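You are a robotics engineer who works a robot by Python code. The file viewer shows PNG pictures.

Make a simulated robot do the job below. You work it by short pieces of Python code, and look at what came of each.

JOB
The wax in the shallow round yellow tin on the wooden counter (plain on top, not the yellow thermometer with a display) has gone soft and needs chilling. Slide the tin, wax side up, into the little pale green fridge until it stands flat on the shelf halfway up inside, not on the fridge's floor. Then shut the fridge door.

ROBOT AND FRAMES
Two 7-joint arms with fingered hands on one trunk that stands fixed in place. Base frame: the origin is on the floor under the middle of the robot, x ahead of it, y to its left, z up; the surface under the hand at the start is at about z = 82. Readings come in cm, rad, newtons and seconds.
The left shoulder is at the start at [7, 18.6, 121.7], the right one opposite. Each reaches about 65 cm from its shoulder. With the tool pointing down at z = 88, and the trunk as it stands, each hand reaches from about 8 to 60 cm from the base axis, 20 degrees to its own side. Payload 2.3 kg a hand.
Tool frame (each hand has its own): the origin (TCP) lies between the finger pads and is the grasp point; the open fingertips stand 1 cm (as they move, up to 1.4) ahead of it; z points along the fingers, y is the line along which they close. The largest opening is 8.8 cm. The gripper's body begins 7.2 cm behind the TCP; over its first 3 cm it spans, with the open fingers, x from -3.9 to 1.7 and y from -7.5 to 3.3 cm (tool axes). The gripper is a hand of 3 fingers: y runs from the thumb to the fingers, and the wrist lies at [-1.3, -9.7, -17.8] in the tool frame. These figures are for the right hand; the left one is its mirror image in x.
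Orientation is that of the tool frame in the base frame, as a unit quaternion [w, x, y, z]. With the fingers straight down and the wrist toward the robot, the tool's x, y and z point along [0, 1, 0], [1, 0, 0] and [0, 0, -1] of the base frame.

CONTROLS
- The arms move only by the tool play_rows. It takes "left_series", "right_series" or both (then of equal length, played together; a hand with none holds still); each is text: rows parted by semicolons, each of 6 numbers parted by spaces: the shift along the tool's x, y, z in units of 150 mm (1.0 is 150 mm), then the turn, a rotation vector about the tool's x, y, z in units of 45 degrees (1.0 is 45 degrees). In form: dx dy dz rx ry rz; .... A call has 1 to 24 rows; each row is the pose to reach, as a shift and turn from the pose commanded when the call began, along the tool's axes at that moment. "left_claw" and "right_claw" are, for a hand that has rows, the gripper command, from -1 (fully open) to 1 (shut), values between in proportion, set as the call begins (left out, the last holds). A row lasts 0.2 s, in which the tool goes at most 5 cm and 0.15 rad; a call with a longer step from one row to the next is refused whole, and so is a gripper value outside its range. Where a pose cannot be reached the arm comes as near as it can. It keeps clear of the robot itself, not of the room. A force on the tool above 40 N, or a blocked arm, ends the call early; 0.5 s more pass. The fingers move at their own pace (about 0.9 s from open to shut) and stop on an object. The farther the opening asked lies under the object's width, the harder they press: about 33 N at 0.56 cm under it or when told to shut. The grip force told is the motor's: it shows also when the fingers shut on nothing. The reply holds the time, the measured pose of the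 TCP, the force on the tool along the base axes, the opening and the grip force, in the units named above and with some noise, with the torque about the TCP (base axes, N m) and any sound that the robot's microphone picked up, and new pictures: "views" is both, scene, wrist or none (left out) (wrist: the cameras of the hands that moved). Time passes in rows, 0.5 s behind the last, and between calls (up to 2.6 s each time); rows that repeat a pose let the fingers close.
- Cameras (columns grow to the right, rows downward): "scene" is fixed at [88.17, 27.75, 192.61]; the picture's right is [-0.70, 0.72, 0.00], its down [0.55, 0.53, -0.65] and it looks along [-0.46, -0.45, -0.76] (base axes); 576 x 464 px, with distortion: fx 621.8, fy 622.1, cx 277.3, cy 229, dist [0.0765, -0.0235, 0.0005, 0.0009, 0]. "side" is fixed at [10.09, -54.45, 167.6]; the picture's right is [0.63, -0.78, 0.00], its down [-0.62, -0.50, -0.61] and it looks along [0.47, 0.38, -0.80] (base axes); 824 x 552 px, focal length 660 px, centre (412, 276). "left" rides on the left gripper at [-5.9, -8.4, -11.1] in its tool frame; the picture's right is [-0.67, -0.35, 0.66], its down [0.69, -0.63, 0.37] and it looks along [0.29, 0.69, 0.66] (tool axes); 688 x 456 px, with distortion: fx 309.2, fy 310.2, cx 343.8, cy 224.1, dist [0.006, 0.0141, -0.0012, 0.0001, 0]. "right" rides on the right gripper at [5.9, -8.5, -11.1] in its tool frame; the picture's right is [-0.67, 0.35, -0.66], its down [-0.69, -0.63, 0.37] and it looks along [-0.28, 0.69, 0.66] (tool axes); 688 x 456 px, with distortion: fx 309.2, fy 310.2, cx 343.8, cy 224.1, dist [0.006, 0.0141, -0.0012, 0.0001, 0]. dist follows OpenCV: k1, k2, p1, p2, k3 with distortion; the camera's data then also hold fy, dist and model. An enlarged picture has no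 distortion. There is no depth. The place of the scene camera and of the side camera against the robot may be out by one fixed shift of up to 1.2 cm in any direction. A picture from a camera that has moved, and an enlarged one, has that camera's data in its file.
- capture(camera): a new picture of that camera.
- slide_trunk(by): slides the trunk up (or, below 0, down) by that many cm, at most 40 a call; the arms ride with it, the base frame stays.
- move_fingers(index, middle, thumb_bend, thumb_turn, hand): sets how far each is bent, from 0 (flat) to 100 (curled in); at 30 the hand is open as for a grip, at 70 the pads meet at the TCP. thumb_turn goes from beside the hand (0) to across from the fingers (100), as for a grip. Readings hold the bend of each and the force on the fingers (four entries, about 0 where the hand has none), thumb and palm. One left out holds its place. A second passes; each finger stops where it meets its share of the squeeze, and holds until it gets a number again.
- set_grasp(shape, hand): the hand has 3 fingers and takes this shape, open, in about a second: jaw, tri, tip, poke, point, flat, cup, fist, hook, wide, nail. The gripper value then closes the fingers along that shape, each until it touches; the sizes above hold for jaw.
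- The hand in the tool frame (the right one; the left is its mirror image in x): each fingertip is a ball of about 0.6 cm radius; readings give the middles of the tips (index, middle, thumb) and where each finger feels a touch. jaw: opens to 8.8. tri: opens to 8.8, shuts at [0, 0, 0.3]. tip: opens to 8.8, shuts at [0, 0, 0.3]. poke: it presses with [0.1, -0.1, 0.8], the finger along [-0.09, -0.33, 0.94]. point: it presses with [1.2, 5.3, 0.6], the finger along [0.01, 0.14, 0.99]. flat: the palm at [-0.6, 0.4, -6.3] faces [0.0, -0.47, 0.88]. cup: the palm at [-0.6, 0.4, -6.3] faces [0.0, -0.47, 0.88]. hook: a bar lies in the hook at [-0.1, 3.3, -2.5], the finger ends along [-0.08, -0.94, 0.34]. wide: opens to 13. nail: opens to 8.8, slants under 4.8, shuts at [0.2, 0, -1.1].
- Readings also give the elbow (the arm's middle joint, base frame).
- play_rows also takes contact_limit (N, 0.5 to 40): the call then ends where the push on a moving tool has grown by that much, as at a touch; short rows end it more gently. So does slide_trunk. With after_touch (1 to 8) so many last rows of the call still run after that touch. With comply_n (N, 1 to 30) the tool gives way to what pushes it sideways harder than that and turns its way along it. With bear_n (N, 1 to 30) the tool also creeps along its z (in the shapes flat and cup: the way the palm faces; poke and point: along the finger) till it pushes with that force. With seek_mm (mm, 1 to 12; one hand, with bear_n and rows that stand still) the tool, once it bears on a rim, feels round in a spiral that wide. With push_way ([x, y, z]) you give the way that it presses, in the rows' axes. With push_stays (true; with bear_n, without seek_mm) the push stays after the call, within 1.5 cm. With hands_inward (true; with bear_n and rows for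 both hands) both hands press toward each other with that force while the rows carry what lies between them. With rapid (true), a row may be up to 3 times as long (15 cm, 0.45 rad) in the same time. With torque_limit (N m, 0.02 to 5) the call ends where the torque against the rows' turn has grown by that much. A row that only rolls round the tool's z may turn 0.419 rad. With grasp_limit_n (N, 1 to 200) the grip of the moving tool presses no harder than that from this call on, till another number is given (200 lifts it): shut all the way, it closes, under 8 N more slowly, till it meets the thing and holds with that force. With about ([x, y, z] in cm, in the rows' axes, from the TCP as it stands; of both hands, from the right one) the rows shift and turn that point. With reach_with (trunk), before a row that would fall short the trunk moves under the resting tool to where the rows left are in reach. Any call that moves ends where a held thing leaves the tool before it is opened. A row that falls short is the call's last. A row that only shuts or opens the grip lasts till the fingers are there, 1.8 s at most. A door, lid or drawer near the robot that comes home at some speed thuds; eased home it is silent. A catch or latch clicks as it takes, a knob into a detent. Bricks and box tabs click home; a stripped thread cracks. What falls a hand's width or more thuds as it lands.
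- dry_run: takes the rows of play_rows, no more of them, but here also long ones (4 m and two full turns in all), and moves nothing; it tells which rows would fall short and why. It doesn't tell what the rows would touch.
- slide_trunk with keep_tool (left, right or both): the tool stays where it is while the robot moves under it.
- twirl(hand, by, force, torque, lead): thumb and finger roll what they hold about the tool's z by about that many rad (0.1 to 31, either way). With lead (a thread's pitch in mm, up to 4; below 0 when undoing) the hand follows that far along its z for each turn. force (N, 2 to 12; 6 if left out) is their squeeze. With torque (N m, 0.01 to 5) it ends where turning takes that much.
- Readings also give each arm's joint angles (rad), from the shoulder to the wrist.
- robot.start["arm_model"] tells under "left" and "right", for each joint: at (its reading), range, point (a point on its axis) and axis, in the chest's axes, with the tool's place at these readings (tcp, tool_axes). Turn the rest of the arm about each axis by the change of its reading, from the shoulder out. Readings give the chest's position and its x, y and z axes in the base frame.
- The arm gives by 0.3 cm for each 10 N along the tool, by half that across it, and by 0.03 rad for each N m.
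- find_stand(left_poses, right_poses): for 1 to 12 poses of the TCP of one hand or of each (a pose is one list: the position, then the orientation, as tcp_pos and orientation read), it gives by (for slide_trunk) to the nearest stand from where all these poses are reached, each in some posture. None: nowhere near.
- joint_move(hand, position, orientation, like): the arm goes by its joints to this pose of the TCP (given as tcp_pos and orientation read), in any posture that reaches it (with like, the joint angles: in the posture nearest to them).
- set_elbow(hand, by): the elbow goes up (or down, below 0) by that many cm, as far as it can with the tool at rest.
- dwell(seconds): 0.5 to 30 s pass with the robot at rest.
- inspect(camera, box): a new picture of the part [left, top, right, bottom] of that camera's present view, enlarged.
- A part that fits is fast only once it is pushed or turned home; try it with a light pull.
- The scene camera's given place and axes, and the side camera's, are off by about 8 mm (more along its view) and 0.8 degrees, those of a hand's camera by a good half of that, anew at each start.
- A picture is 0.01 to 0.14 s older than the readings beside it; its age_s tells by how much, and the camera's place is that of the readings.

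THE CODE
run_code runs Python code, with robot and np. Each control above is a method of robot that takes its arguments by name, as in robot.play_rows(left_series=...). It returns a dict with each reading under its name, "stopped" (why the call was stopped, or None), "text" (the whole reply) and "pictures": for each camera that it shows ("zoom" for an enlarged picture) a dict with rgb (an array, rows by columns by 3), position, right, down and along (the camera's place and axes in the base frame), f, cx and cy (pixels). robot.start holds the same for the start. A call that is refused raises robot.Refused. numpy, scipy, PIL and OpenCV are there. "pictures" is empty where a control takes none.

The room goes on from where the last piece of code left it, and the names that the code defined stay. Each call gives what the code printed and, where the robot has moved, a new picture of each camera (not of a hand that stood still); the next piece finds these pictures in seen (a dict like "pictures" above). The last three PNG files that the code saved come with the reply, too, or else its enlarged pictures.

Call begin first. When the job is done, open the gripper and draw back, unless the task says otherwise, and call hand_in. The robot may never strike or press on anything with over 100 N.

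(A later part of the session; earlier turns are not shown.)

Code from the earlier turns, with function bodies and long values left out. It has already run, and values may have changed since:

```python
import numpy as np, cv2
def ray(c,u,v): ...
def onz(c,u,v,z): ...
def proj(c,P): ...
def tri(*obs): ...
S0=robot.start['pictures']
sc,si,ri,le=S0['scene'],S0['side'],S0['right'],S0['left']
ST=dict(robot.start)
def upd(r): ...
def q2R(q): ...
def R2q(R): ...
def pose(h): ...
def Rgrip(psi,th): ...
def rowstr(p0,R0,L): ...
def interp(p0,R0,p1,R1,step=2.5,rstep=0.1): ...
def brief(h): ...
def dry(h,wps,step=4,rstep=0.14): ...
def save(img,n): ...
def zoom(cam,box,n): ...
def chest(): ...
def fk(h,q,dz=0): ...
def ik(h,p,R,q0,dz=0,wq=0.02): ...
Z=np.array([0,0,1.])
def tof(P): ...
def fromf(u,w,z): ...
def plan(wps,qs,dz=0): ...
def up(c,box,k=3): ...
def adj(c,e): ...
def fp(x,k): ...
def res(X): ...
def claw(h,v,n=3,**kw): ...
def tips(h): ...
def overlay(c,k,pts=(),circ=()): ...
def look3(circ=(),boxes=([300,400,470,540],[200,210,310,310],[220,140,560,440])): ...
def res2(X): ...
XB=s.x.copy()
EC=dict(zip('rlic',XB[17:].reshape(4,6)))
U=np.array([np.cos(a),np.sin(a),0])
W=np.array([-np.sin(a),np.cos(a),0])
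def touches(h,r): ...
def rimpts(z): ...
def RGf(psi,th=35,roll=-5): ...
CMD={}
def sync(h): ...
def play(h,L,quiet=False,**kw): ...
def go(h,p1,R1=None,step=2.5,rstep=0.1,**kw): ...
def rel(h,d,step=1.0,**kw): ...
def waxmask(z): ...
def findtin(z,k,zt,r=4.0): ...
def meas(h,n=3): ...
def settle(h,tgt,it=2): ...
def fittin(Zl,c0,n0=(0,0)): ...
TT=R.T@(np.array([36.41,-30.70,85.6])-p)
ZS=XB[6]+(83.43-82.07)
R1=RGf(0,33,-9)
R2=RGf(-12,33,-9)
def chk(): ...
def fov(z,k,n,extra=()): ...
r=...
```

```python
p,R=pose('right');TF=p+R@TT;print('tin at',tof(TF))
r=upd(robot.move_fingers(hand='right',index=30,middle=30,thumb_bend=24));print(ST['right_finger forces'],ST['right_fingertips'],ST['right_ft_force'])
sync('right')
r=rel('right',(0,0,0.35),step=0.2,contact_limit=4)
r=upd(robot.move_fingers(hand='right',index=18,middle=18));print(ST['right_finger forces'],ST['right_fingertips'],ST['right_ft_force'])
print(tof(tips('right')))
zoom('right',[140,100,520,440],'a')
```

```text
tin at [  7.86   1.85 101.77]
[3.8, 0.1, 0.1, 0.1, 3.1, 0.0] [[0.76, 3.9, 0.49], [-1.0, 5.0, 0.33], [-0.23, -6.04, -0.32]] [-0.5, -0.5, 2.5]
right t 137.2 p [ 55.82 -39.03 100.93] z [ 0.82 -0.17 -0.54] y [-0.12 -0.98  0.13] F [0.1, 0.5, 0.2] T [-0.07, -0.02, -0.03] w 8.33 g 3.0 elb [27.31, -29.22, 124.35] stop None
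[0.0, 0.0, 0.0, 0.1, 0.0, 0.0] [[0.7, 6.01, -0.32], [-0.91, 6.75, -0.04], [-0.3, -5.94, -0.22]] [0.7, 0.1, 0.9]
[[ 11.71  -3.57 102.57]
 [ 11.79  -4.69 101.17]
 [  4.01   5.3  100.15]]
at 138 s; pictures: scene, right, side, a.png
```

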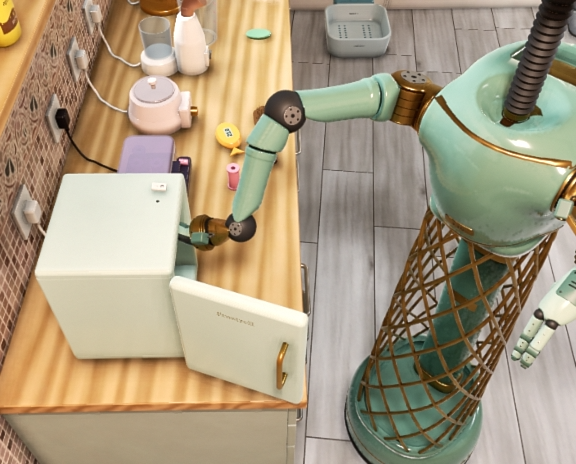

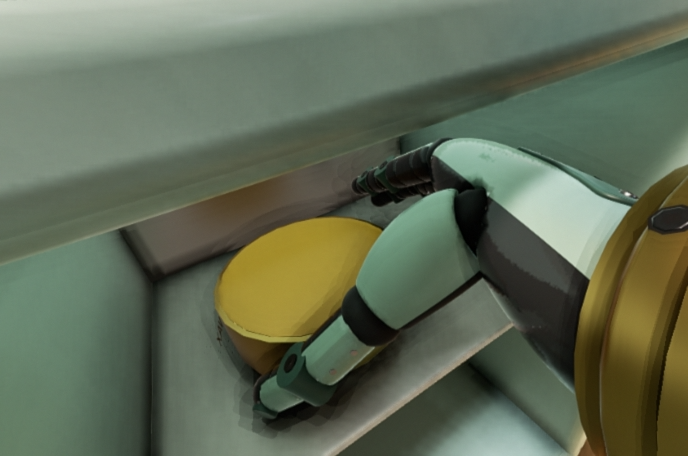

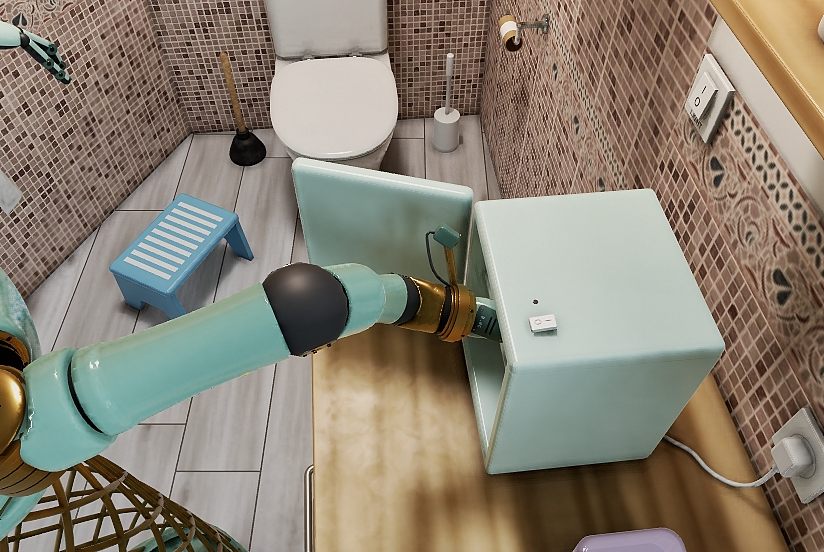

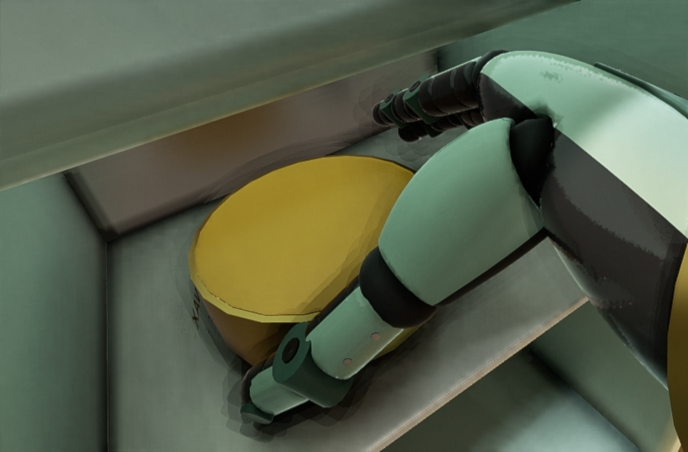

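```python
r=go('right',fromf(6,0.9,ZS+0.8),R2,step=0.4,contact_limit=3);chk()
if not r['stopped']: r=go('right',fromf(-4,0.8,ZS+0.9),R2,step=0.5,contact_limit=3);chk()
zf1=zoom('right',[100,80,440,340],'a')
if not r['stopped']: r=go('right',fromf(-9,0.5,ZS-2),R1,step=1,rstep=0.05);chk()
zf2=zoom('right',[100,60,440,320],'b')
```

```text
right t 140.0 p [ 54.32 -37.47 101.29] z [ 0.82 -0.18 -0.54] y [-0.13 -0.98  0.13] F [-0.8, 0.0, 0.2] T [-0.02, 0.03, -0.02] w 10.83 g 0.0 elb [26.84, -29.41, 125.22] stop None
  ff [0.0, 0.0, 0.1, 0.0, 0.0, 0.1] F [-0.8, 0.0, 0.2] fridge coords [  5.86   0.85 101.29] q [1.852, 0.513, 0.363, 1.461, 0.665, 1.155, 0.433]
right t 145.3 p [ 47.31 -30.52 101.44] z [ 0.82 -0.18 -0.54] y [-0.13 -0.98  0.13] F [-0.5, 0.8, 0.9] T [0.01, -0.03, -0.02] w 10.83 g 0.0 elb [27.28, -27.65, 126.96] stop None
  ff [0.0, 0.0, 0.1, 0.1, 0.1, 0.1] F [-0.5, 0.8, 0.9] fridge coords [ -4.01   0.7  101.44] q [1.927, 0.447, 0.41, 1.934, 0.712, 1.538, 0.661]
right t 147.0 p [ 43.64 -26.94  98.46] z [ 0.84 -0.   -0.55] y [ 0.08 -0.99  0.13] F [-0.1, 0.8, 0.2] T [-0.02, 0.0, 0.01] w 10.83 g 0.0 elb [28.07, -27.08, 125.08] stop None
  ff [0.1, 0.0, 0.0, 0.0, 0.1, 0.0] F [-0.1, 0.8, 0.2] fridge coords [-9.13  0.59 98.46] q [1.826, 0.412, 0.33, 2.135, 0.476, 1.658, 0.834]
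at 147 s; pictures: scene, right, side, a.png, b.png
```

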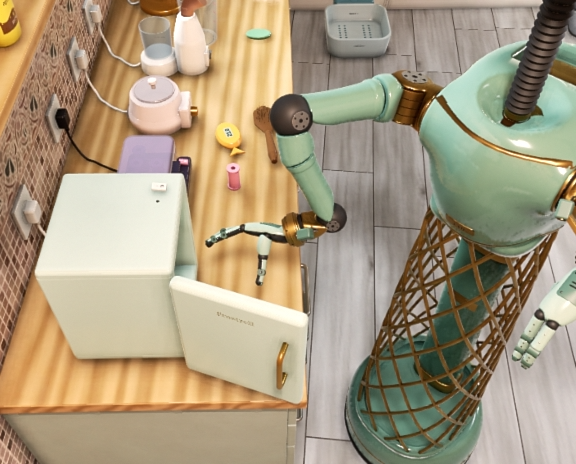

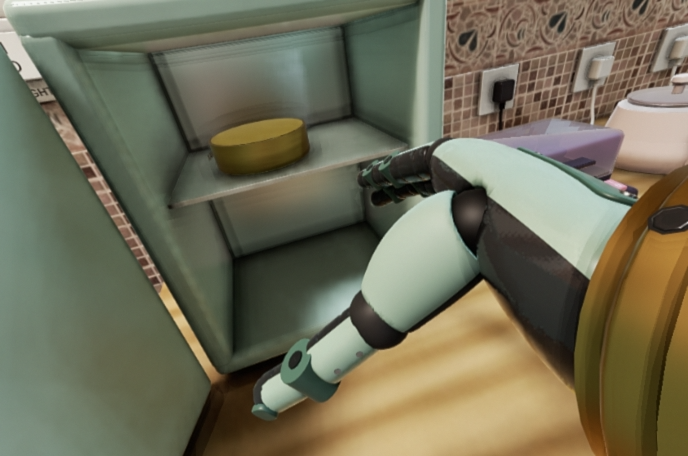

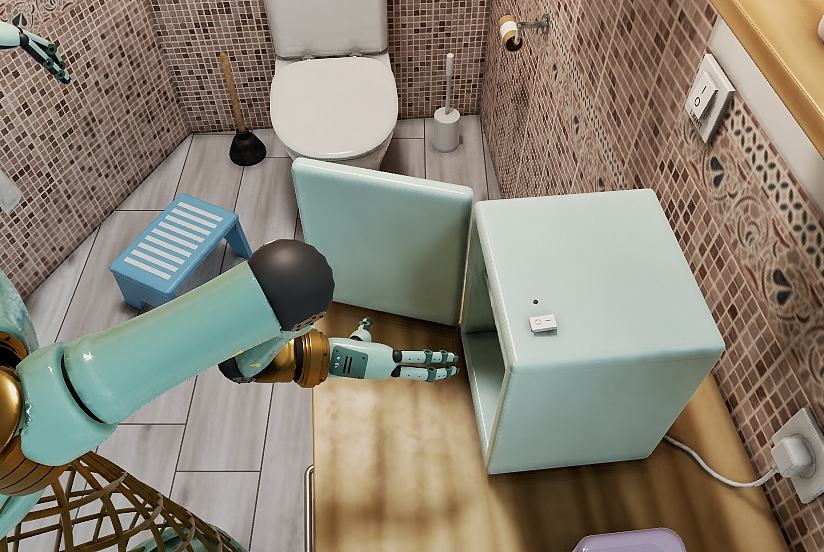

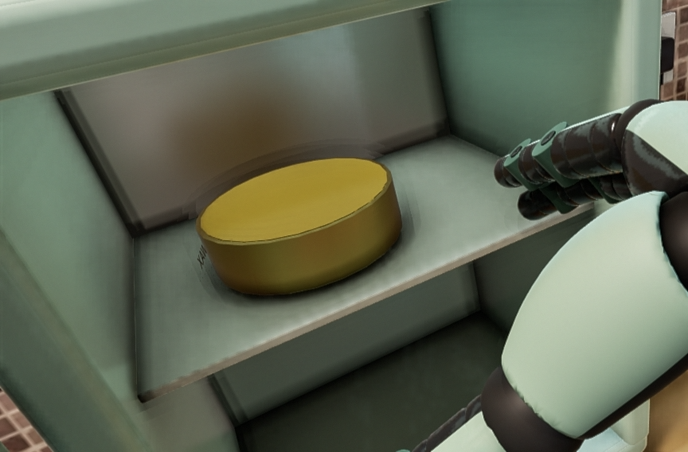

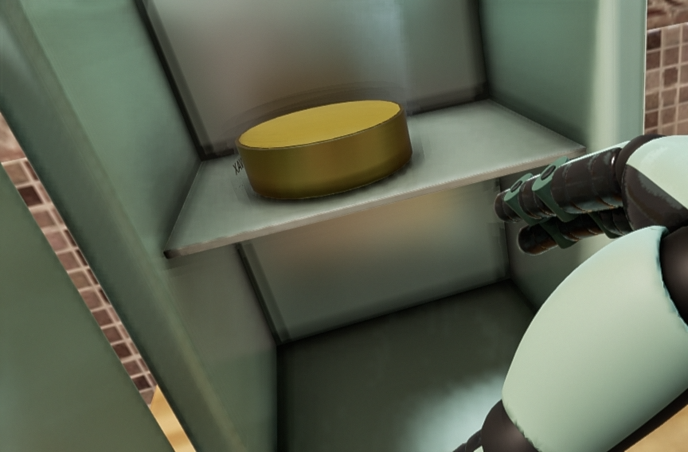

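```python
za=zoom('side',[270,140,500,340],'a');zb=zoom('scene',[150,255,330,415],'b')
sca,sia=adj(sc,EC['c']),adj(si,EC['i'])
for n,(u,v) in dict(hinge_in=(176,277),hinge_out=(170,285),free_in=(307,313),free_out=(303,324)).items(): print('scene',n,tof(onz(sca,u,v,110.6)))
for n,(u,v) in dict(hinge_in=(471,197),hinge_out=(472,187),free_in=(292,169),free_out=(297,158)).items(): print('side',n,tof(onz(sia,u,v,110.6)))
for n,(u,v) in dict(a=(476,203),b=(511,365)).items(): print('fridge top',tof(onz(sia,u,v,110.6)))
print('handle',tof(tri((sca,286,347),(adj(S0['left'],EC['l']),0,0))[0]) if 0 else '')
```

```text
scene hinge_in [ -1.03  12.   110.6 ]
scene hinge_out [ -0.25  13.55 110.6 ]
scene free_in [-21.78  18.77 110.6 ]
scene free_out [-21.11  20.72 110.6 ]
side hinge_in [ -0.45  11.94 110.6 ]
side hinge_out [ -0.08  13.57 110.6 ]
side free_in [-21.57  18.81 110.6 ]
side free_out [-20.97  20.73 110.6 ]
fridge top [ -0.02  10.92 110.6 ]
fridge top [ -0.03 -10.89 110.6 ]
handle
at 147 s; pictures: a.png, b.png
```

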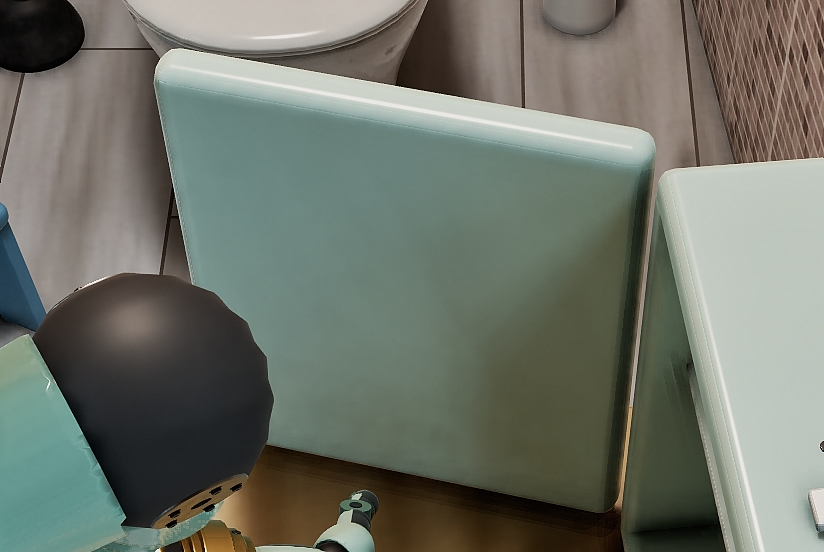

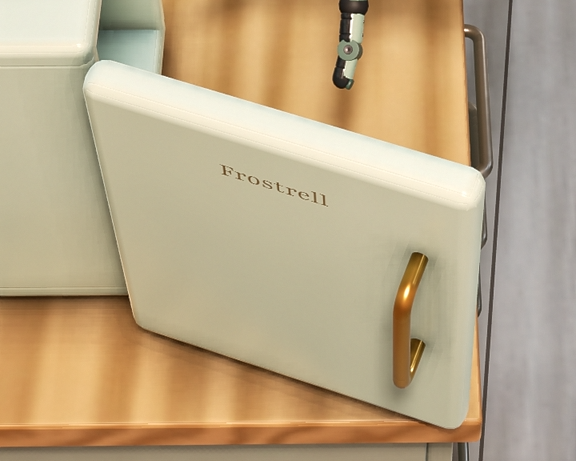

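```python
H=fromf(-0.3,11.3,0);A0=108.6
def dvec(a):
    a=np.radians(a);e=-W*np.cos(a)-U*np.sin(a);n=-U*np.cos(a)+W*np.sin(a);return e,n
e,n=dvec(A0);o,d=ray(adj(zb,EC['c']),417,257);t=((H+2.3*n-o)@n)/(d@n);P=o+t*d;print('handle top r,z',(P-H)@e,P[2])
def doorpose(a,psi,r=18.5,off=3.2,z=108.6,th=90):
    e,n=dvec(a);R=Rgrip(psi,th);P=H+r*e+off*n+z*Z
    return P-R@np.array([-0.2,5,0.3]),R
q=ST['right_joint angles']
for psi in (90,65,45):
    print(psi);p0,Rd=doorpose(A0,psi,off=4.5)
    plan([(np.array([43,-26,108]),R1),(np.array([44,-24,117]),Rgrip(psi/2,55)),(p0+[0,0,7],Rd),(p0,Rd)]+[doorpose(a,psi) for a in (90,65,45,20,0)],q)
    dry('right',[(np.array([43,-26,108]),R1),(np.array([44,-24,117]),Rgrip(psi/2,55)),(p0+[0,0,7],Rd),(p0,Rd)]+[doorpose(a,psi) for a in (90,65,45,20,0)],step=6,rstep=0.3)
```

```text
handle top r,z 19.906397317237346 103.10907045928003
90
[ 43 -26 108] [2.34 0.19 0.18 2.38 0.74 1.4  0.9 ] err 0.00 elb [ 24.81 -22.03 135.84] marg 0.13
[ 44 -24 117] [ 2.91 -0.1  -0.4   2.16 -1.35  0.3   2.19] err 0.00 elb [ 14.32 -16.81 143.53] marg 0.06
[ 48.47  -6.94 115.9 ] [ 2.69 -0.39 -0.05  1.54 -2.6   0.52  2.99] err 0.94 elb [ 18.36  -9.55 139.8 ] marg 0.01
[ 48.47  -6.94 108.9 ] [ 2.55 -0.39  0.01  1.64 -2.6   0.26  2.99] err 0.51 elb [ 20.76  -9.42 137.97] marg 0.01
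[ 41.81 -10.1  108.9 ] [ 2.79 -0.32  0.11  2.07 -2.03  0.09  2.36] err 0.00 elb [ 16.68 -10.74 141.25] marg 0.08
[ 36.28 -16.05 108.9 ] [ 2.23  1.03  1.11  2.4  -1.91 -1.26  1.43] err 0.00 elb [ 18.38 -36.72 129.38] marg 0.11
[ 34.01 -22.16 108.9 ] [ 2.09  1.43  1.31  2.48 -1.89 -1.35  1.09] err 0.00 elb [ 12.04 -40.56 124.04] marg 0.03
[ 34.3  -30.28 108.9 ] [ 1.96  1.7   1.46  2.28 -1.79 -1.27  0.61] err 0.00 elb [  6.47 -41.22 121.35] marg 0.23
[ 37.02 -36.21 108.9 ] [ 1.95  1.67  1.44  1.96 -1.7  -1.19  0.31] err 0.00 elb [  7.07 -41.22 121.53] marg 0.56
21 every row is in reach
right fingertips at the last pose, as now bent (base frame): [[43.3, -35.7, 109.4], [43.7, -37.3, 108.9], [31.0, -36.7, 109.3]]
65
[ 43 -26 108] [2.34 0.19 0.18 2.38 0.74 1.4  0.9 ] err 0.00 elb [ 24.81 -22.03 135.84] marg 0.13
[ 44 -24 117] [ 2.28  1.16  1.2   2.19  1.12  1.45 -0.91] err 0.00 elb [ 16.05 -38.3  128.43] marg 0.33
[ 49.02  -4.84 115.9 ] [ 2.19  0.1   1.13  1.25  1.62  1.4  -1.64] err 0.00 elb [ 26.33 -18.41 134.25] marg 0.50
[ 49.02  -4.84 108.9 ] [ 2.05  0.12  1.07  1.38  1.47  1.3  -1.46] err 0.00 elb [ 27.87 -18.9  131.45] marg 0.52
[ 42.36  -8.   108.9 ] [ 2.23  0.31  1.02  1.89  1.46  1.3  -1.19] err 0.00 elb [ 25.42 -23.24 134.63] marg 0.63
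[ 36.83 -13.96 108.9 ] [ 2.33  0.62  1.    2.3   1.37  1.38 -1.11] err 0.00 elb [ 22.09 -30.01 134.53] marg 0.22
[ 34.56 -20.07 108.9 ] [ 2.35  1.01  0.99  2.47  1.27  1.49 -1.3 ] err 0.00 elb [ 17.65 -36.57 130.67] marg 0.04
[ 34.86 -28.19 108.9 ] [ 2.14  1.46  1.25  2.39  1.16  1.55 -1.8 ] err 0.00 elb [ 11.3  -40.74 123.7 ] marg 0.12
[ 37.57 -34.12 108.9 ] [ 2.02  1.54  1.34  2.13  1.15  1.41 -2.11] err 0.00 elb [  9.87 -41.03 122.64] marg 0.38
21 every row is in reach
right fingertips at the last pose, as now bent (base frame): [[43.6, -36.3, 109.4], [43.3, -37.9, 108.9], [32.0, -32.0, 109.3]]
45
[ 43 -26 108] [2.34 0.19 0.18 2.38 0.74 1.4  0.9 ] err 0.00 elb [ 24.81 -22.03 135.84] marg 0.13
[ 44 -24 117] [ 2.39  1.01  1.05  2.17  1.16  1.52 -0.67] err 0.00 elb [ 17.34 -36.49 131.19] marg 0.34
[ 50.07  -3.46 115.9 ] [ 2.07 -0.18  1.13  0.75  1.64  1.63 -1.55] err 0.00 elb [ 26.89 -11.96 131.51] marg 0.22
[ 50.07  -3.46 108.9 ] [ 1.94 -0.12  1.11  0.95  1.53  1.53 -1.35] err 0.00 elb [ 28.33 -13.35 128.9 ] marg 0.28
[ 43.42  -6.62 108.9 ] [ 2.21  0.08  0.98  1.6   1.67  1.43 -1.01] err 0.00 elb [ 26.23 -18.07 134.41] marg 0.48
[ 37.88 -12.57 108.9 ] [ 2.37  0.34  0.93  2.08  1.61  1.4  -0.84] err 0.00 elb [ 23.47 -24.14 136.71] marg 0.44
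[ 35.61 -18.69 108.9 ] [ 2.44  0.65  0.86  2.31  1.48  1.46 -0.89] err 0.00 elb [ 20.65 -30.69 135.48] marg 0.21
[ 35.91 -26.81 108.9 ] [ 2.43  1.11  0.85  2.32  1.26  1.58 -1.25] err 0.00 elb [ 15.85 -37.91 129.74] marg 0.19
[ 38.63 -32.74 108.9 ] [ 2.28  1.29  0.99  2.11  1.14  1.56 -1.59] err 0.00 elb [ 14.   -39.69 126.19] marg 0.41
20 every row is in reach
right fingertips at the last pose, as now bent (base frame): [[43.6, -36.9, 109.4], [42.7, -38.3, 108.9], [34.2, -28.9, 109.3]]
at 147 s; pictures: scene, side
```

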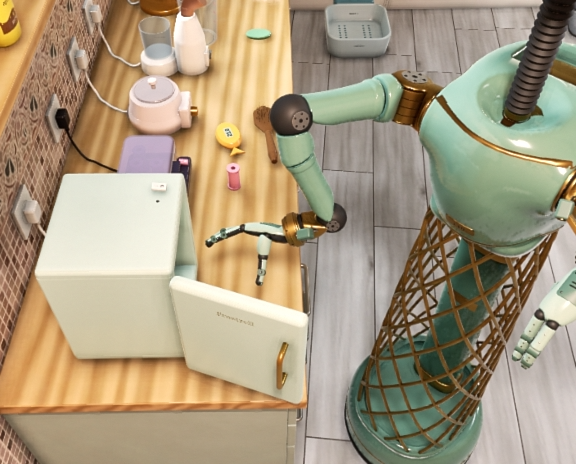

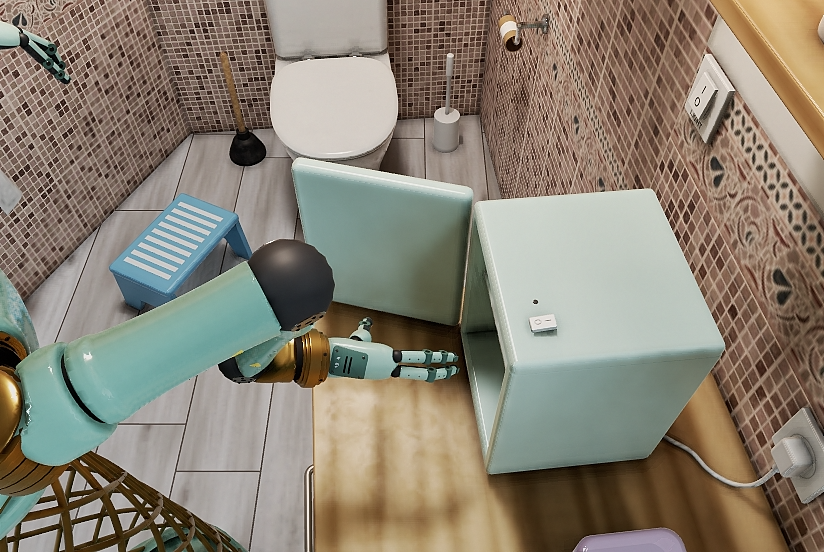

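```python
upd(robot.set_grasp(shape='jaw',hand='right'));claw('right',-1,2)
PSI=65;p0,Rd=doorpose(A0,PSI,off=5.0)
sync('right')
r=go('right',(43,-26,109),R1,step=2.5)
r=go('right',(44,-24,118),Rgrip(PSI/2,55),step=2,rstep=0.1)
r=go('right',p0+[0,0,7.5],Rd,step=2.5,rstep=0.1);print(ST['right_joint angles'])
def doorc(P,a): 
    e,n=dvec(a);P=np.atleast_2d(P);return np.stack([(P-H)@e,(P-H)@n,P[:,2]],1)
print(doorc(tips('right'),A0))
```

```text
claw -1 w 8.63 g 0.1 tips [[0.59, 4.89, 0.22], [-0.96, 4.94, 0.29], [0.02, -4.99, 0.05]] bend [31.0, 30.0, 30.0, 97.0] ff [0.0, 0.1, 0.0, 0.0, 0.0, 0.0] F [-0.1, 0.5, 1.0] None
right t 150.0 p [ 42.87 -26.32 108.98] z [ 0.84 -0.   -0.55] y [ 0.08 -0.99  0.13] F [-1.7, -0.1, -0.8] T [-0.02, 0.05, -0.02] w 8.63 g 0.0 elb [23.7, -28.89, 133.85] stop None
right t 152.0 p [ 43.86 -24.04 118.08] z [ 0.49  0.31 -0.82] y [ 0.54 -0.84 -0.  ] F [-0.2, 0.4, -0.3] T [0.02, 0.0, 0.03] w 8.63 g 0.1 elb [12.25, -33.01, 138.57] stop None
right t 154.4 p [ 49.4   -4.76 116.39] z [ 0. -0. -1.] y [ 0.91 -0.42  0.  ] F [-0.1, -0.3, -1.5] T [0.01, 0.01, 0.01] w 8.63 g 0.0 elb [24.43, -16.48, 136.59] stop None
[2.347, -0.005, 0.873, 1.227, 1.894, 1.225, -1.693]
[[ 19.     5.43 116.19]
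 [ 17.98   4.26 116.12]
 [ 26.29  -1.27 116.32]]
at 154 s; pictures: scene, right, side
```

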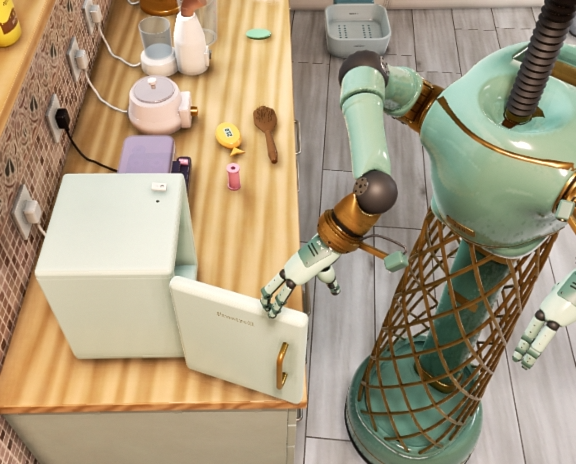

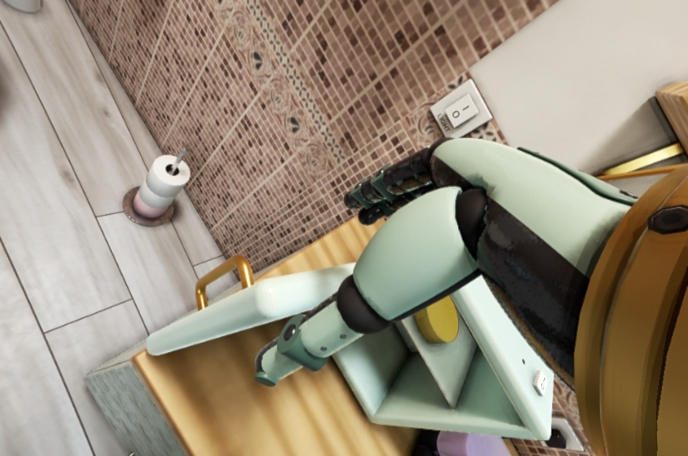

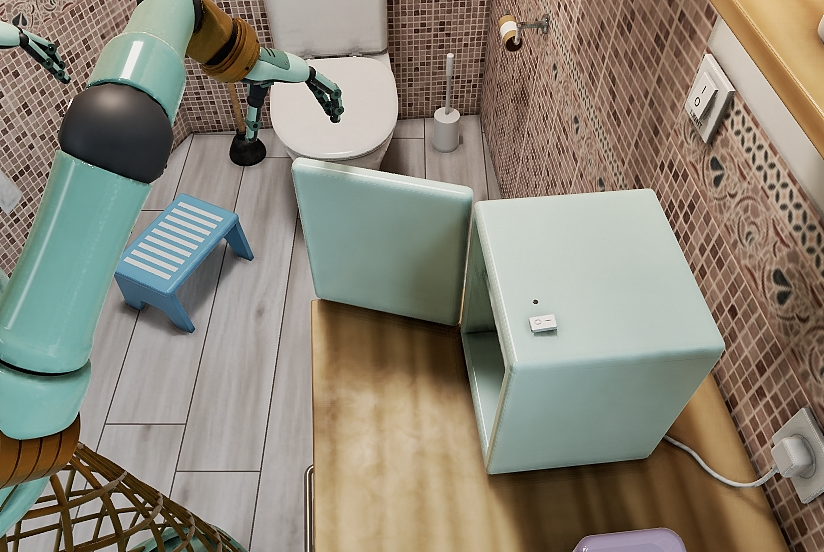

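```python
p0,Rd=doorpose(A0,PSI,off=5.5,z=108.4)
r=go('right',p0+[0,0,4.5],Rd,step=1.5)
r=go('right',p0,Rd,step=0.5,contact_limit=3);print(doorc(tips('right'),A0),ST['right_finger forces'])
if not r['stopped']:
    L=[doorpose(A0,PSI,off=o,z=108.4) for o in (5.0,4.5,4.0)]+[doorpose(a,PSI,off=3.9,z=108.4) for a in np.arange(A0-1.5,84,-1.5)]
    r=play('right',L,contact_limit=8);touches('right',r);print(ST['right_finger forces'])
```

```text
right t 156.0 p [ 49.82  -4.62 113.15] z [ 0. -0. -1.] y [ 0.91 -0.42  0.  ] F [0.5, 0.6, 0.2] T [0.03, -0.01, -0.04] w 8.63 g 0.0 elb [25.03, -16.59, 135.48] stop None
right t 158.2 p [ 49.77  -4.48 108.76] z [ 0. -0. -1.] y [ 0.91 -0.42  0.  ] F [0.1, -1.1, -0.2] T [0.01, -0.02, 0.02] w 8.63 g 0.1 elb [26.1, -16.23, 134.28] stop None
[[ 19.09   5.88 108.56]
 [ 18.07   4.71 108.49]
 [ 26.38  -0.81 108.69]] [0.0, 0.1, 0.1, 0.0, 0.0, 0.1]
right t 162.6 p [ 41.34  -8.91 108.6 ] z [ 0.01 -0.   -1.  ] y [ 0.91 -0.42  0.01] F [-0.2, 0.0, 0.0] T [-0.03, 0.01, 0.0] w 8.63 g 0.1 elb [22.04, -20.4, 139.03] stop None
touch None
[0.0, 0.2, 0.0, 0.0, 0.1, 0.1]
at 163 s; pictures: scene, right, side
```

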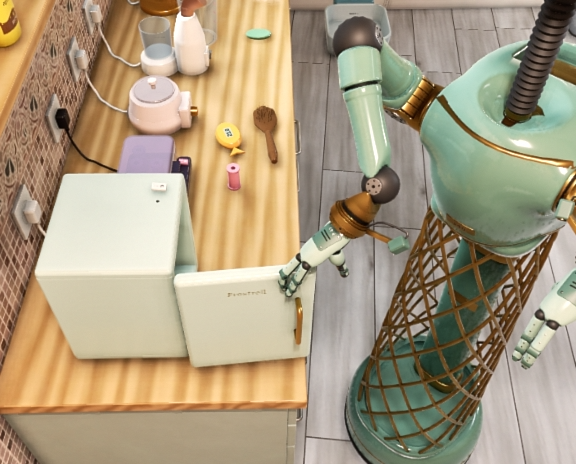

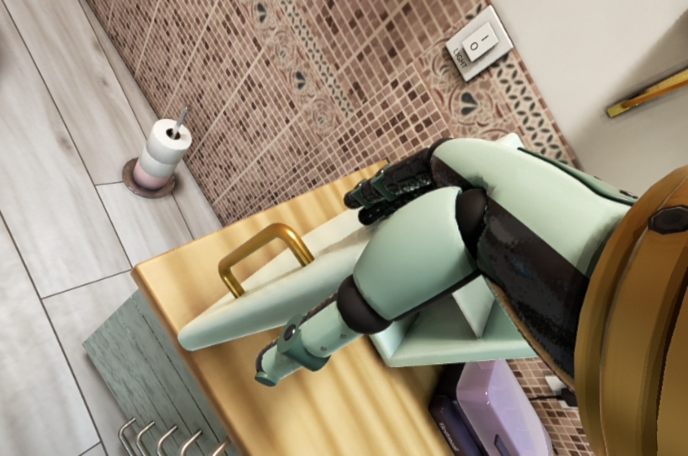

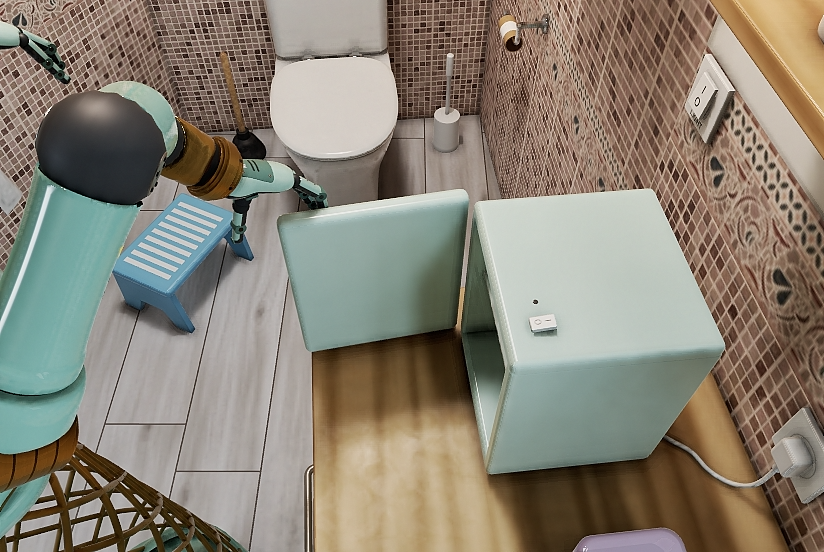

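```python
L=[doorpose(a,PSI,off=3.9,z=108.4) for a in np.arange(83,13,-3)]
p,R=CMD['right'];d=robot.dry_run(right_series=rowstr(p,R,L))['text'];print(d)
if 'every row' in d:
    r=play('right',[doorpose(a,PSI,off=3.9,z=108.4) for a in np.arange(83.5,49,-1.5)],contact_limit=8);touches('right',r);print(ST['right_joint angles'])
    save(robot.capture(camera='right')['pictures']['right']['rgb'],'a')
    if not r['stopped']:
        r=play('right',[doorpose(a,PSI,off=3.9,z=108.4) for a in np.arange(49,14,-1.5)],contact_limit=8);touches('right',r);print(ST['right_joint angles'])
```

```text
every row is in reach
right fingertips at the last pose, as now bent (base frame): [[39.7, -31.3, 108.5], [39.2, -32.6, 108.4], [30.6, -27.5, 108.6]]
right t 168.2 p [ 34.97 -17.89 108.79] z [ 0. -0. -1.] y [ 0.91 -0.42  0.  ] F [-0.4, 0.3, -0.1] T [0.0, 0.0, 0.01] w 8.63 g 0.0 elb [16.13, -28.39, 140.73] stop None
touch None
[2.784, 0.475, 0.483, 2.452, 1.405, 0.934, -1.054]
right t 174.1 p [ 35.19 -29.46 108.71] z [ 0. -0. -1.] y [ 0.91 -0.42  0.  ] F [0.1, 0.2, 0.6] T [-0.01, 0.01, 0.01] w 8.63 g 0.0 elb [9.81, -41.03, 125.38] stop None
touch None
[2.95, 1.414, 0.394, 2.382, 1.19, 1.422, -1.805]
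at 174 s; pictures: scene, right, side, a.png
```

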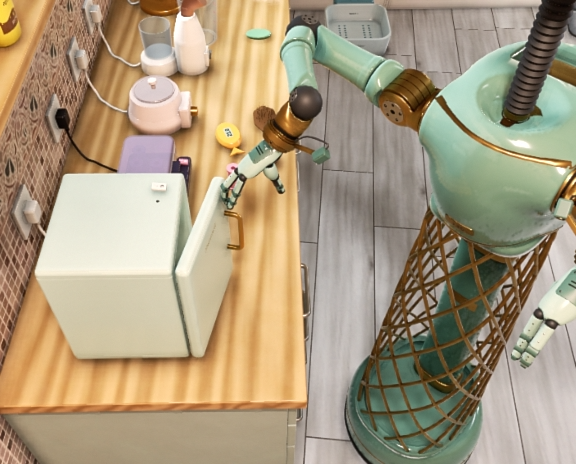

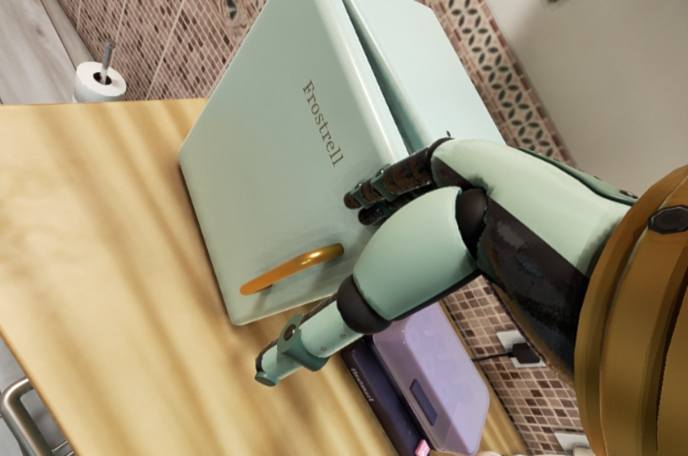

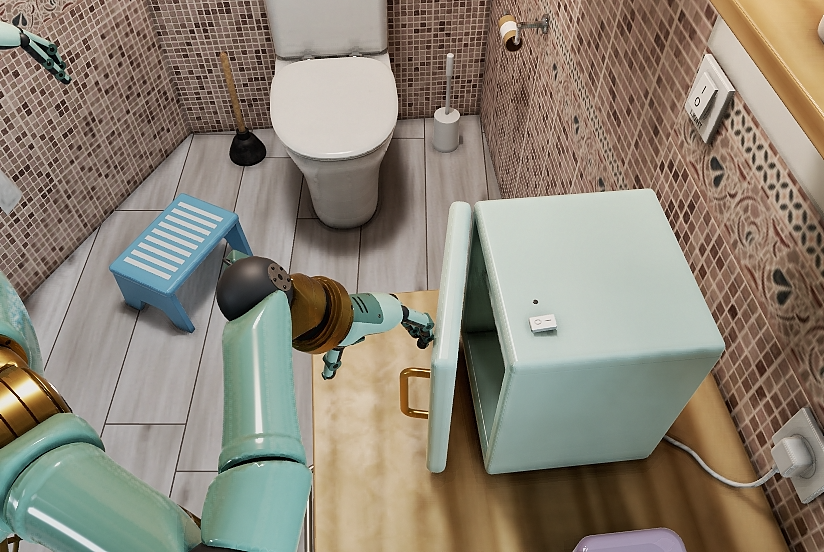

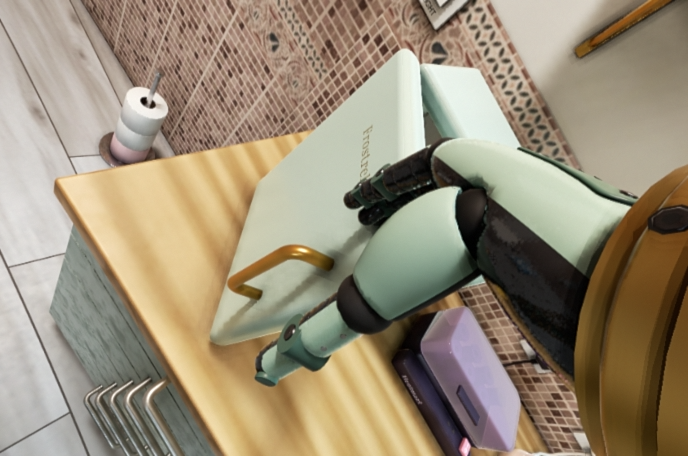

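```python
r=play('right',[doorpose(a,PSI,off=3.9,z=108.4) for a in np.arange(13.5,3.9,-0.8)],contact_limit=5);touches('right',r)
if not r['stopped']:
    r=play('right',[doorpose(a,PSI,off=3.9,z=108.4) for a in np.arange(3.6,-3.6,-0.33)],contact_limit=5);touches('right',r)
print(r['text']);print(tof(tips('right')))
zoom('side',[400,170,600,490],'a');zoom('scene',[120,150,270,370],'b')
```

```text
['heard: click']
right t 176.9 p [ 36.29 -32.46 108.71] z [ 0.  0. -1.] y [ 0.91 -0.42  0.  ] F [0.4, -0.1, -0.5] T [-0.03, 0.02, 0.0] w 8.63 g 0.1 elb [9.42, -41.23, 122.8] stop None
touch None
["stopped in row 18 (right hand): the force on the tool changed by as much as was asked; the commanded pose now lies on the row's line, as far along as the tool got"]
right t 181.1 p [ 37.14 -34.   108.77] z [ 0.  0. -1.] y [ 0.91 -0.42  0.  ] F [-3.9, 2.8, -0.3] T [0.0, -0.03, 0.0] w 8.62 g 0.0 elb [9.59, -41.63, 123.0] stop stopped in row 18 (right hand): the force on the tool changed by as much as was asked; the commanded pose now lies on the row's line, as far along as the tool got
touch [None, [-1.16, 5.97, -0.92], None]
    [ 42.07 -37.55 109.69]
time_s: 181.1
left_tcp_pos: [31.83, 22.3, 117.91]
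left_orientation: [-0.001, 0.707, 0.707, -0.001]
left_ft_force: [-0.4, 0.1, 0.3]
left_wrist_torque: [0.0, -0.02, -0.01]
left_width: 8.77
left_grasp_force: 0.1
left_shape: jaw
left_bend: [30.0, 30.0, 30.0, 97.0]
left_finger forces: [0.0, 0.0, 0.0, 0.0, 0.0, 0.0]
left_fingertips: [[-0.52, 4.87, 0.25], [0.88, 5.09, 0.34], [0.03, -5.03, 0.1]]
left_joint angles: [2.683, 1.316, 1.176, 2.354, 1.693, 1.532, -2.126]
left_elbow: [11.29, 40.24, 127.93]
right_tcp_pos: [37.14, -34.0, 108.77]
right_orientation: [0.0, 0.842, 0.539, 0.001]
right_ft_force: [-3.9, 2.8, -0.3]
right_wrist_torque: [0.0, -0.03, 0.0]
right_width: 8.62
right_grasp_force: 0.0
right_shape: jaw
right_bend: [31.0, 31.0, 30.0, 97.0]
right_finger forces: [0.0, 4.3, 0.0, 0.1, 0.1, 0.0]
right_fingertips: [[0.59, 4.89, 0.22], [-1.02, 4.92, 0.41], [0.02, -4.99, 0.05]]
right_touch: [-, [-1.16, 5.97, -0.92], -]
right_joint angles: [2.84, 1.536, 0.518, 2.169, 1.159, 1.405, -2.08]
right_elbow: [9.59, -41.63, 123.0]
right joints allow a turn about the tool's z of: [2.967, -0.524]
trunk travel left (down, up): [-77.3, 6.7]
chest position: [0.02, 0.13, 121.54]
chest axes: [[1.0, -0.0001, -0.0008], [0.0001, 1.0, -0.0007], [0.0008, 0.0007, 1.0]]
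stopped in row 18 (right hand): the force on the tool changed by as much as was asked; the commanded pose now lies on the row's line, as far along as the tool got
[[ -4.28  -6.71 108.56]
 [ -3.68  -8.2  108.36]
 [-13.31 -10.75 108.71]]
at 181 s; pictures: scene, right, side, a.png, b.png
```

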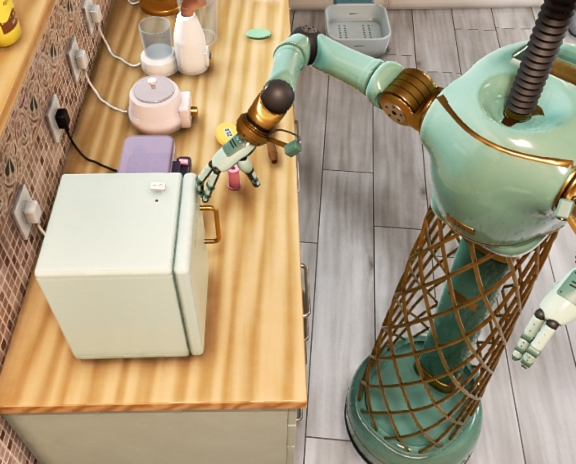

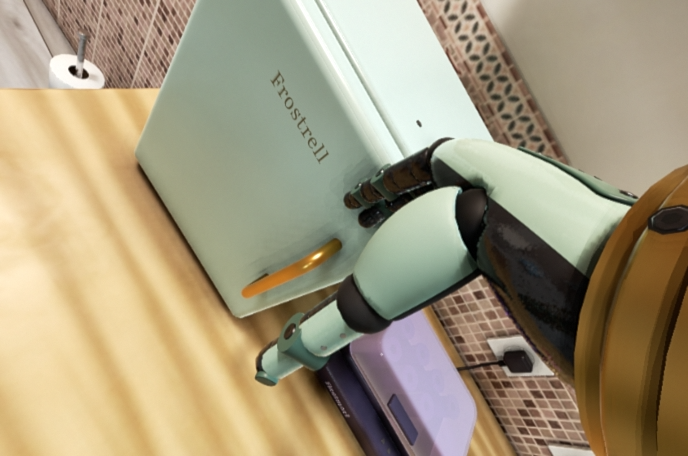

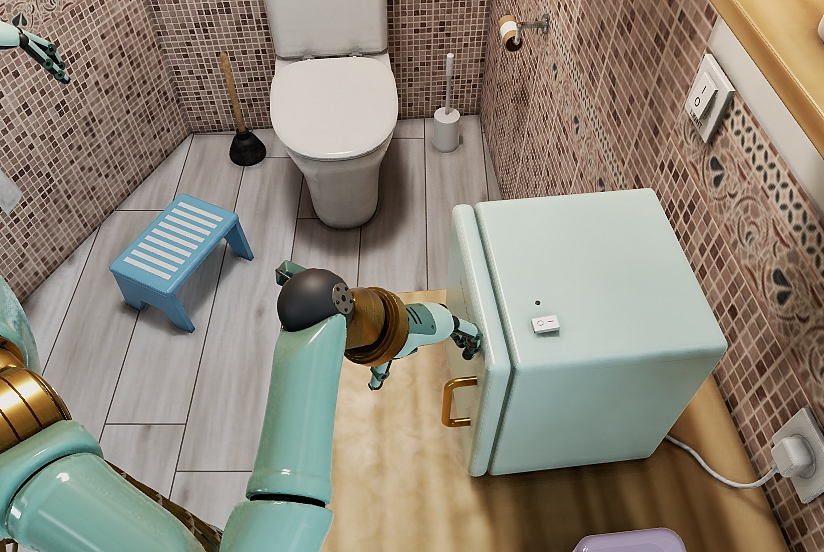

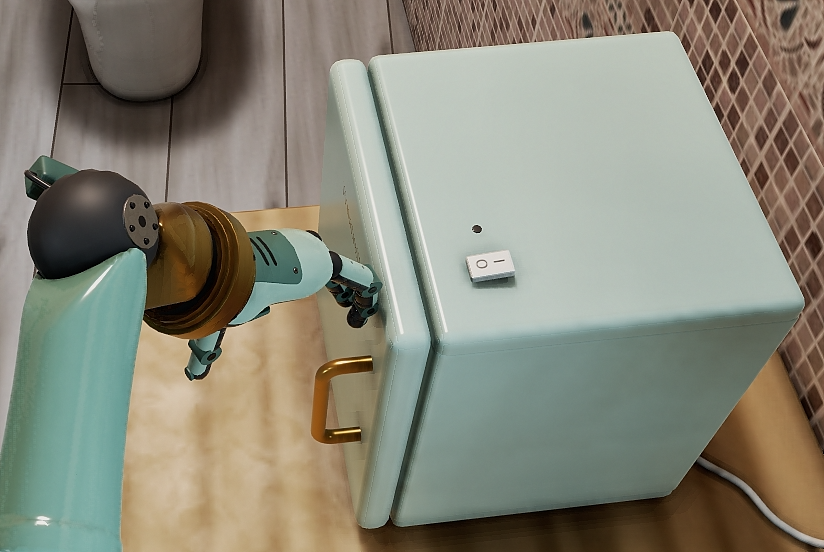

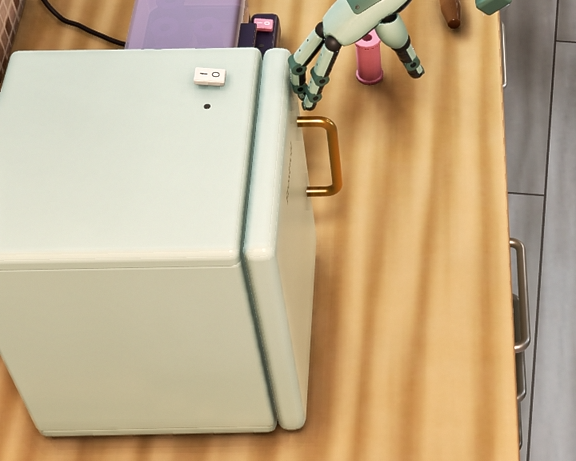

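```python
sync('right')
r=rel('right',-U*1.0,step=0.2)
r=rel('right',-U*3+Z*2,step=1.0)
p,R=CMD['right'];tg=np.array([36,-20,119.])
d=dry('right',[(tg,R)])
if 'every row' in d['text']: go('right',tg,R,step=2)
r=upd(robot.dwell(seconds=3));print([l for l in r['text'].split('\n') if 'heard' in l])
za=zoom('side',[420,170,740,490],'a');zb=zoom('scene',[20,150,260,380],'b')
ns=robot.capture(camera='side')['pictures']['side'];nc=robot.capture(camera='scene')['pictures']['scene']
def led(c,u,v):
    g=c['rgb'][v-7:v+8,u-7:u+8].astype(float).mean(2);w=np.clip(np.median(g)-g-25,0,None);yy,xx=np.mgrid[-7:8,-7:8];return u+(w*xx).sum()/w.sum(),v+(w*yy).sum()/w.sum()
print(led(si,535,301),led(ns,535,301),led(sc,157,201),led(nc,157,201))
save(np.hstack([sc['rgb'],nc['rgb']]),'c')
```

```text
right t 182.5 p [ 36.47 -33.36 108.7 ] z [ 0.  0. -1.] y [ 0.91 -0.42  0.  ] F [0.0, 0.1, -0.3] T [0.05, -0.01, -0.02] w 8.63 g 0.0 elb [9.27, -41.5, 121.92] stop None
right t 183.9 p [ 34.58 -31.21 110.75] z [ 0.  0. -1.] y [ 0.91 -0.42  0.  ] F [-1.1, -0.5, 0.0] T [-0.01, -0.03, -0.01] w 8.59 g 0.1 elb [9.3, -41.31, 122.8] stop None
4 every row is in reach
right fingertips at the last pose, as now bent (base frame): [[40.6, -21.6, 118.8], [40.1, -23.0, 118.7], [31.4, -17.9, 118.8]]
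right t 186.3 p [ 36.27 -20.22 119.07] z [ 0.  0. -1.] y [ 0.91 -0.42  0.  ] F [0.9, 0.2, 0.4] T [0.0, 0.0, -0.02] w 8.59 g 0.1 elb [15.49, -35.38, 135.04] stop None
[]
(np.float64(535.1585092770314), np.float64(301.5337492002559)) (np.float64(537.3203496396259), np.float64(302.4634258549302)) (np.float64(157.24537731134433), np.float64(200.61169415292355)) (np.float64(156.22354856212698), np.float64(200.13727618014107))
at 189 s; pictures: scene, right, side, a.png, b.png, c.png
```

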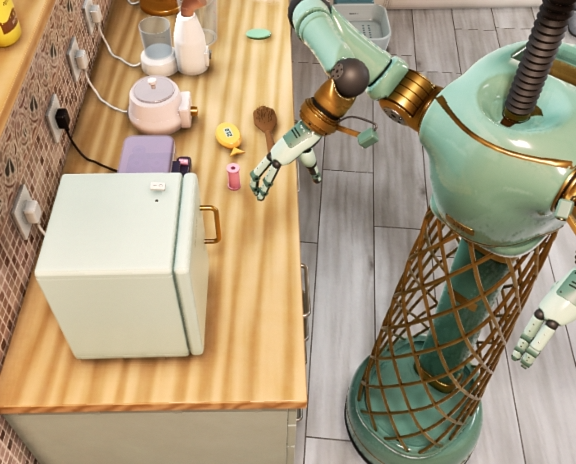

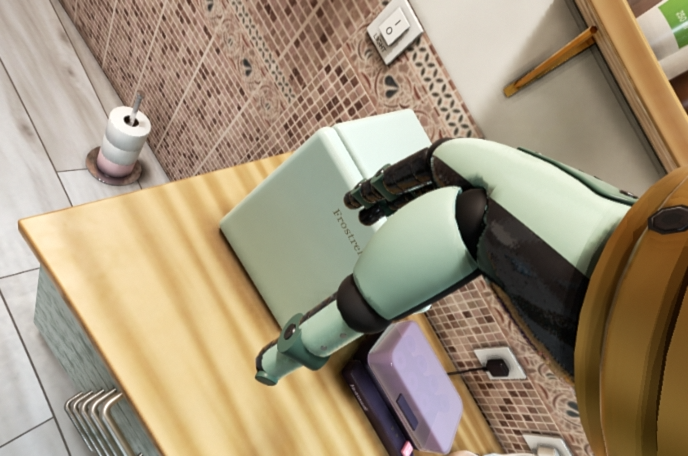

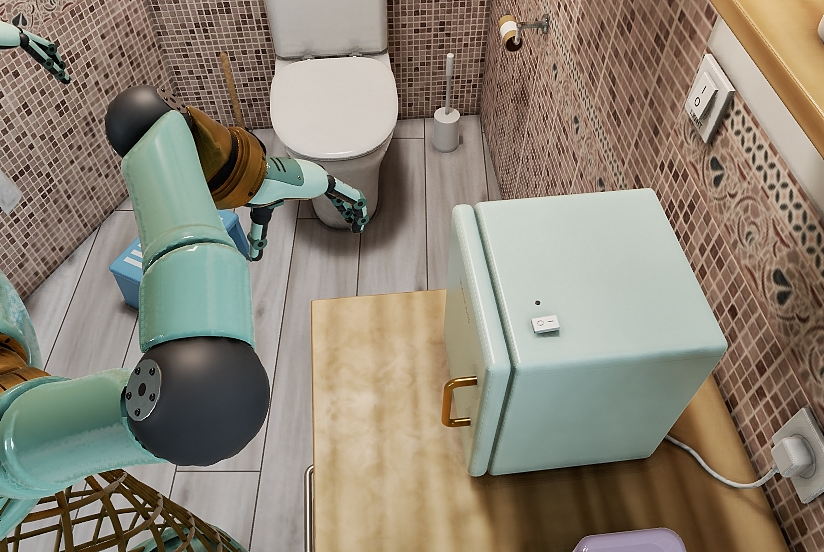

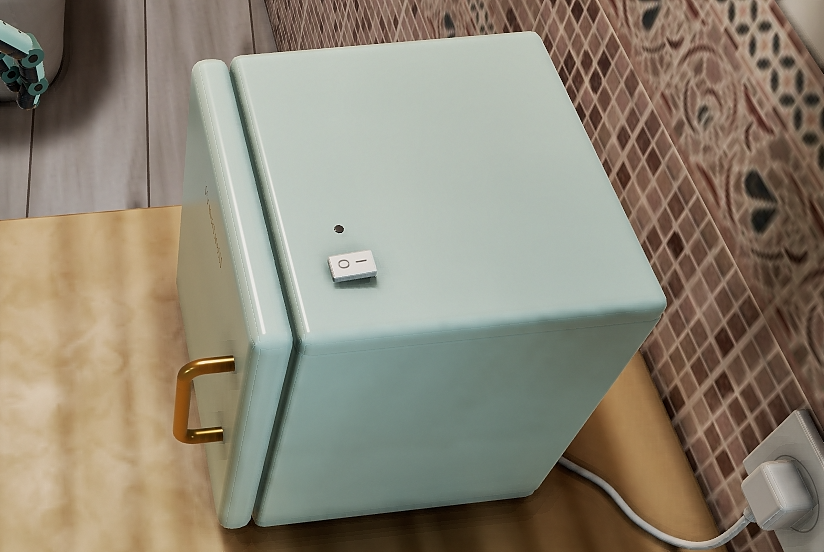

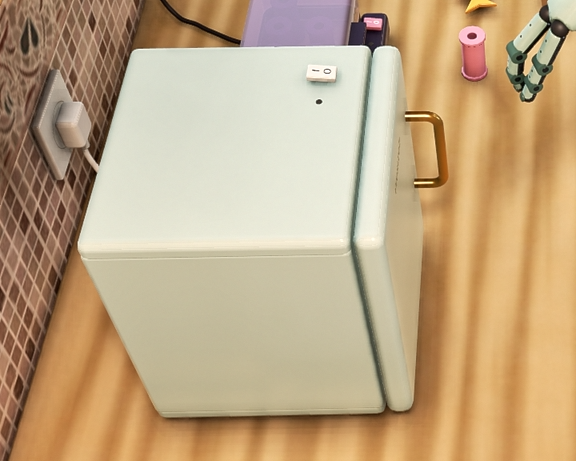

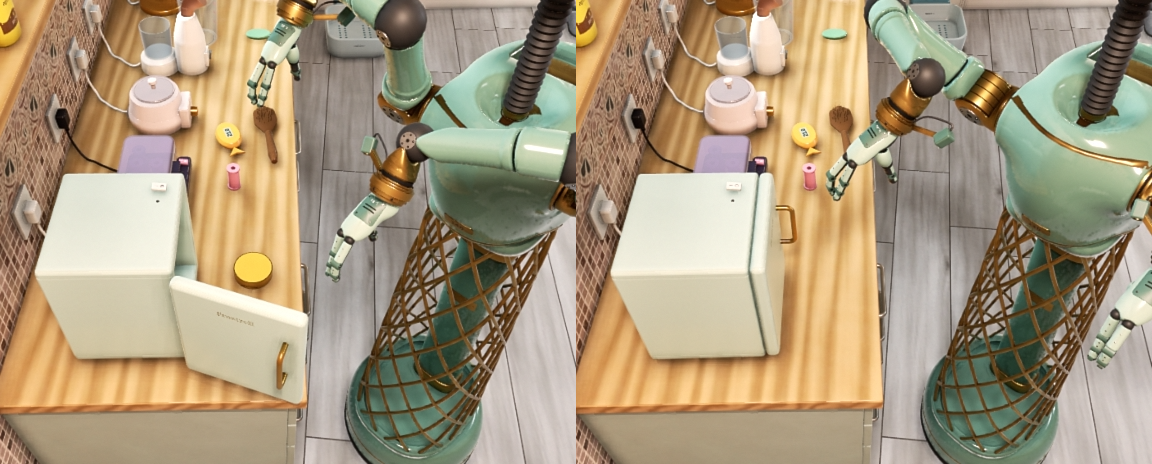

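Request:
hand_in()

```text
Handed in.
```

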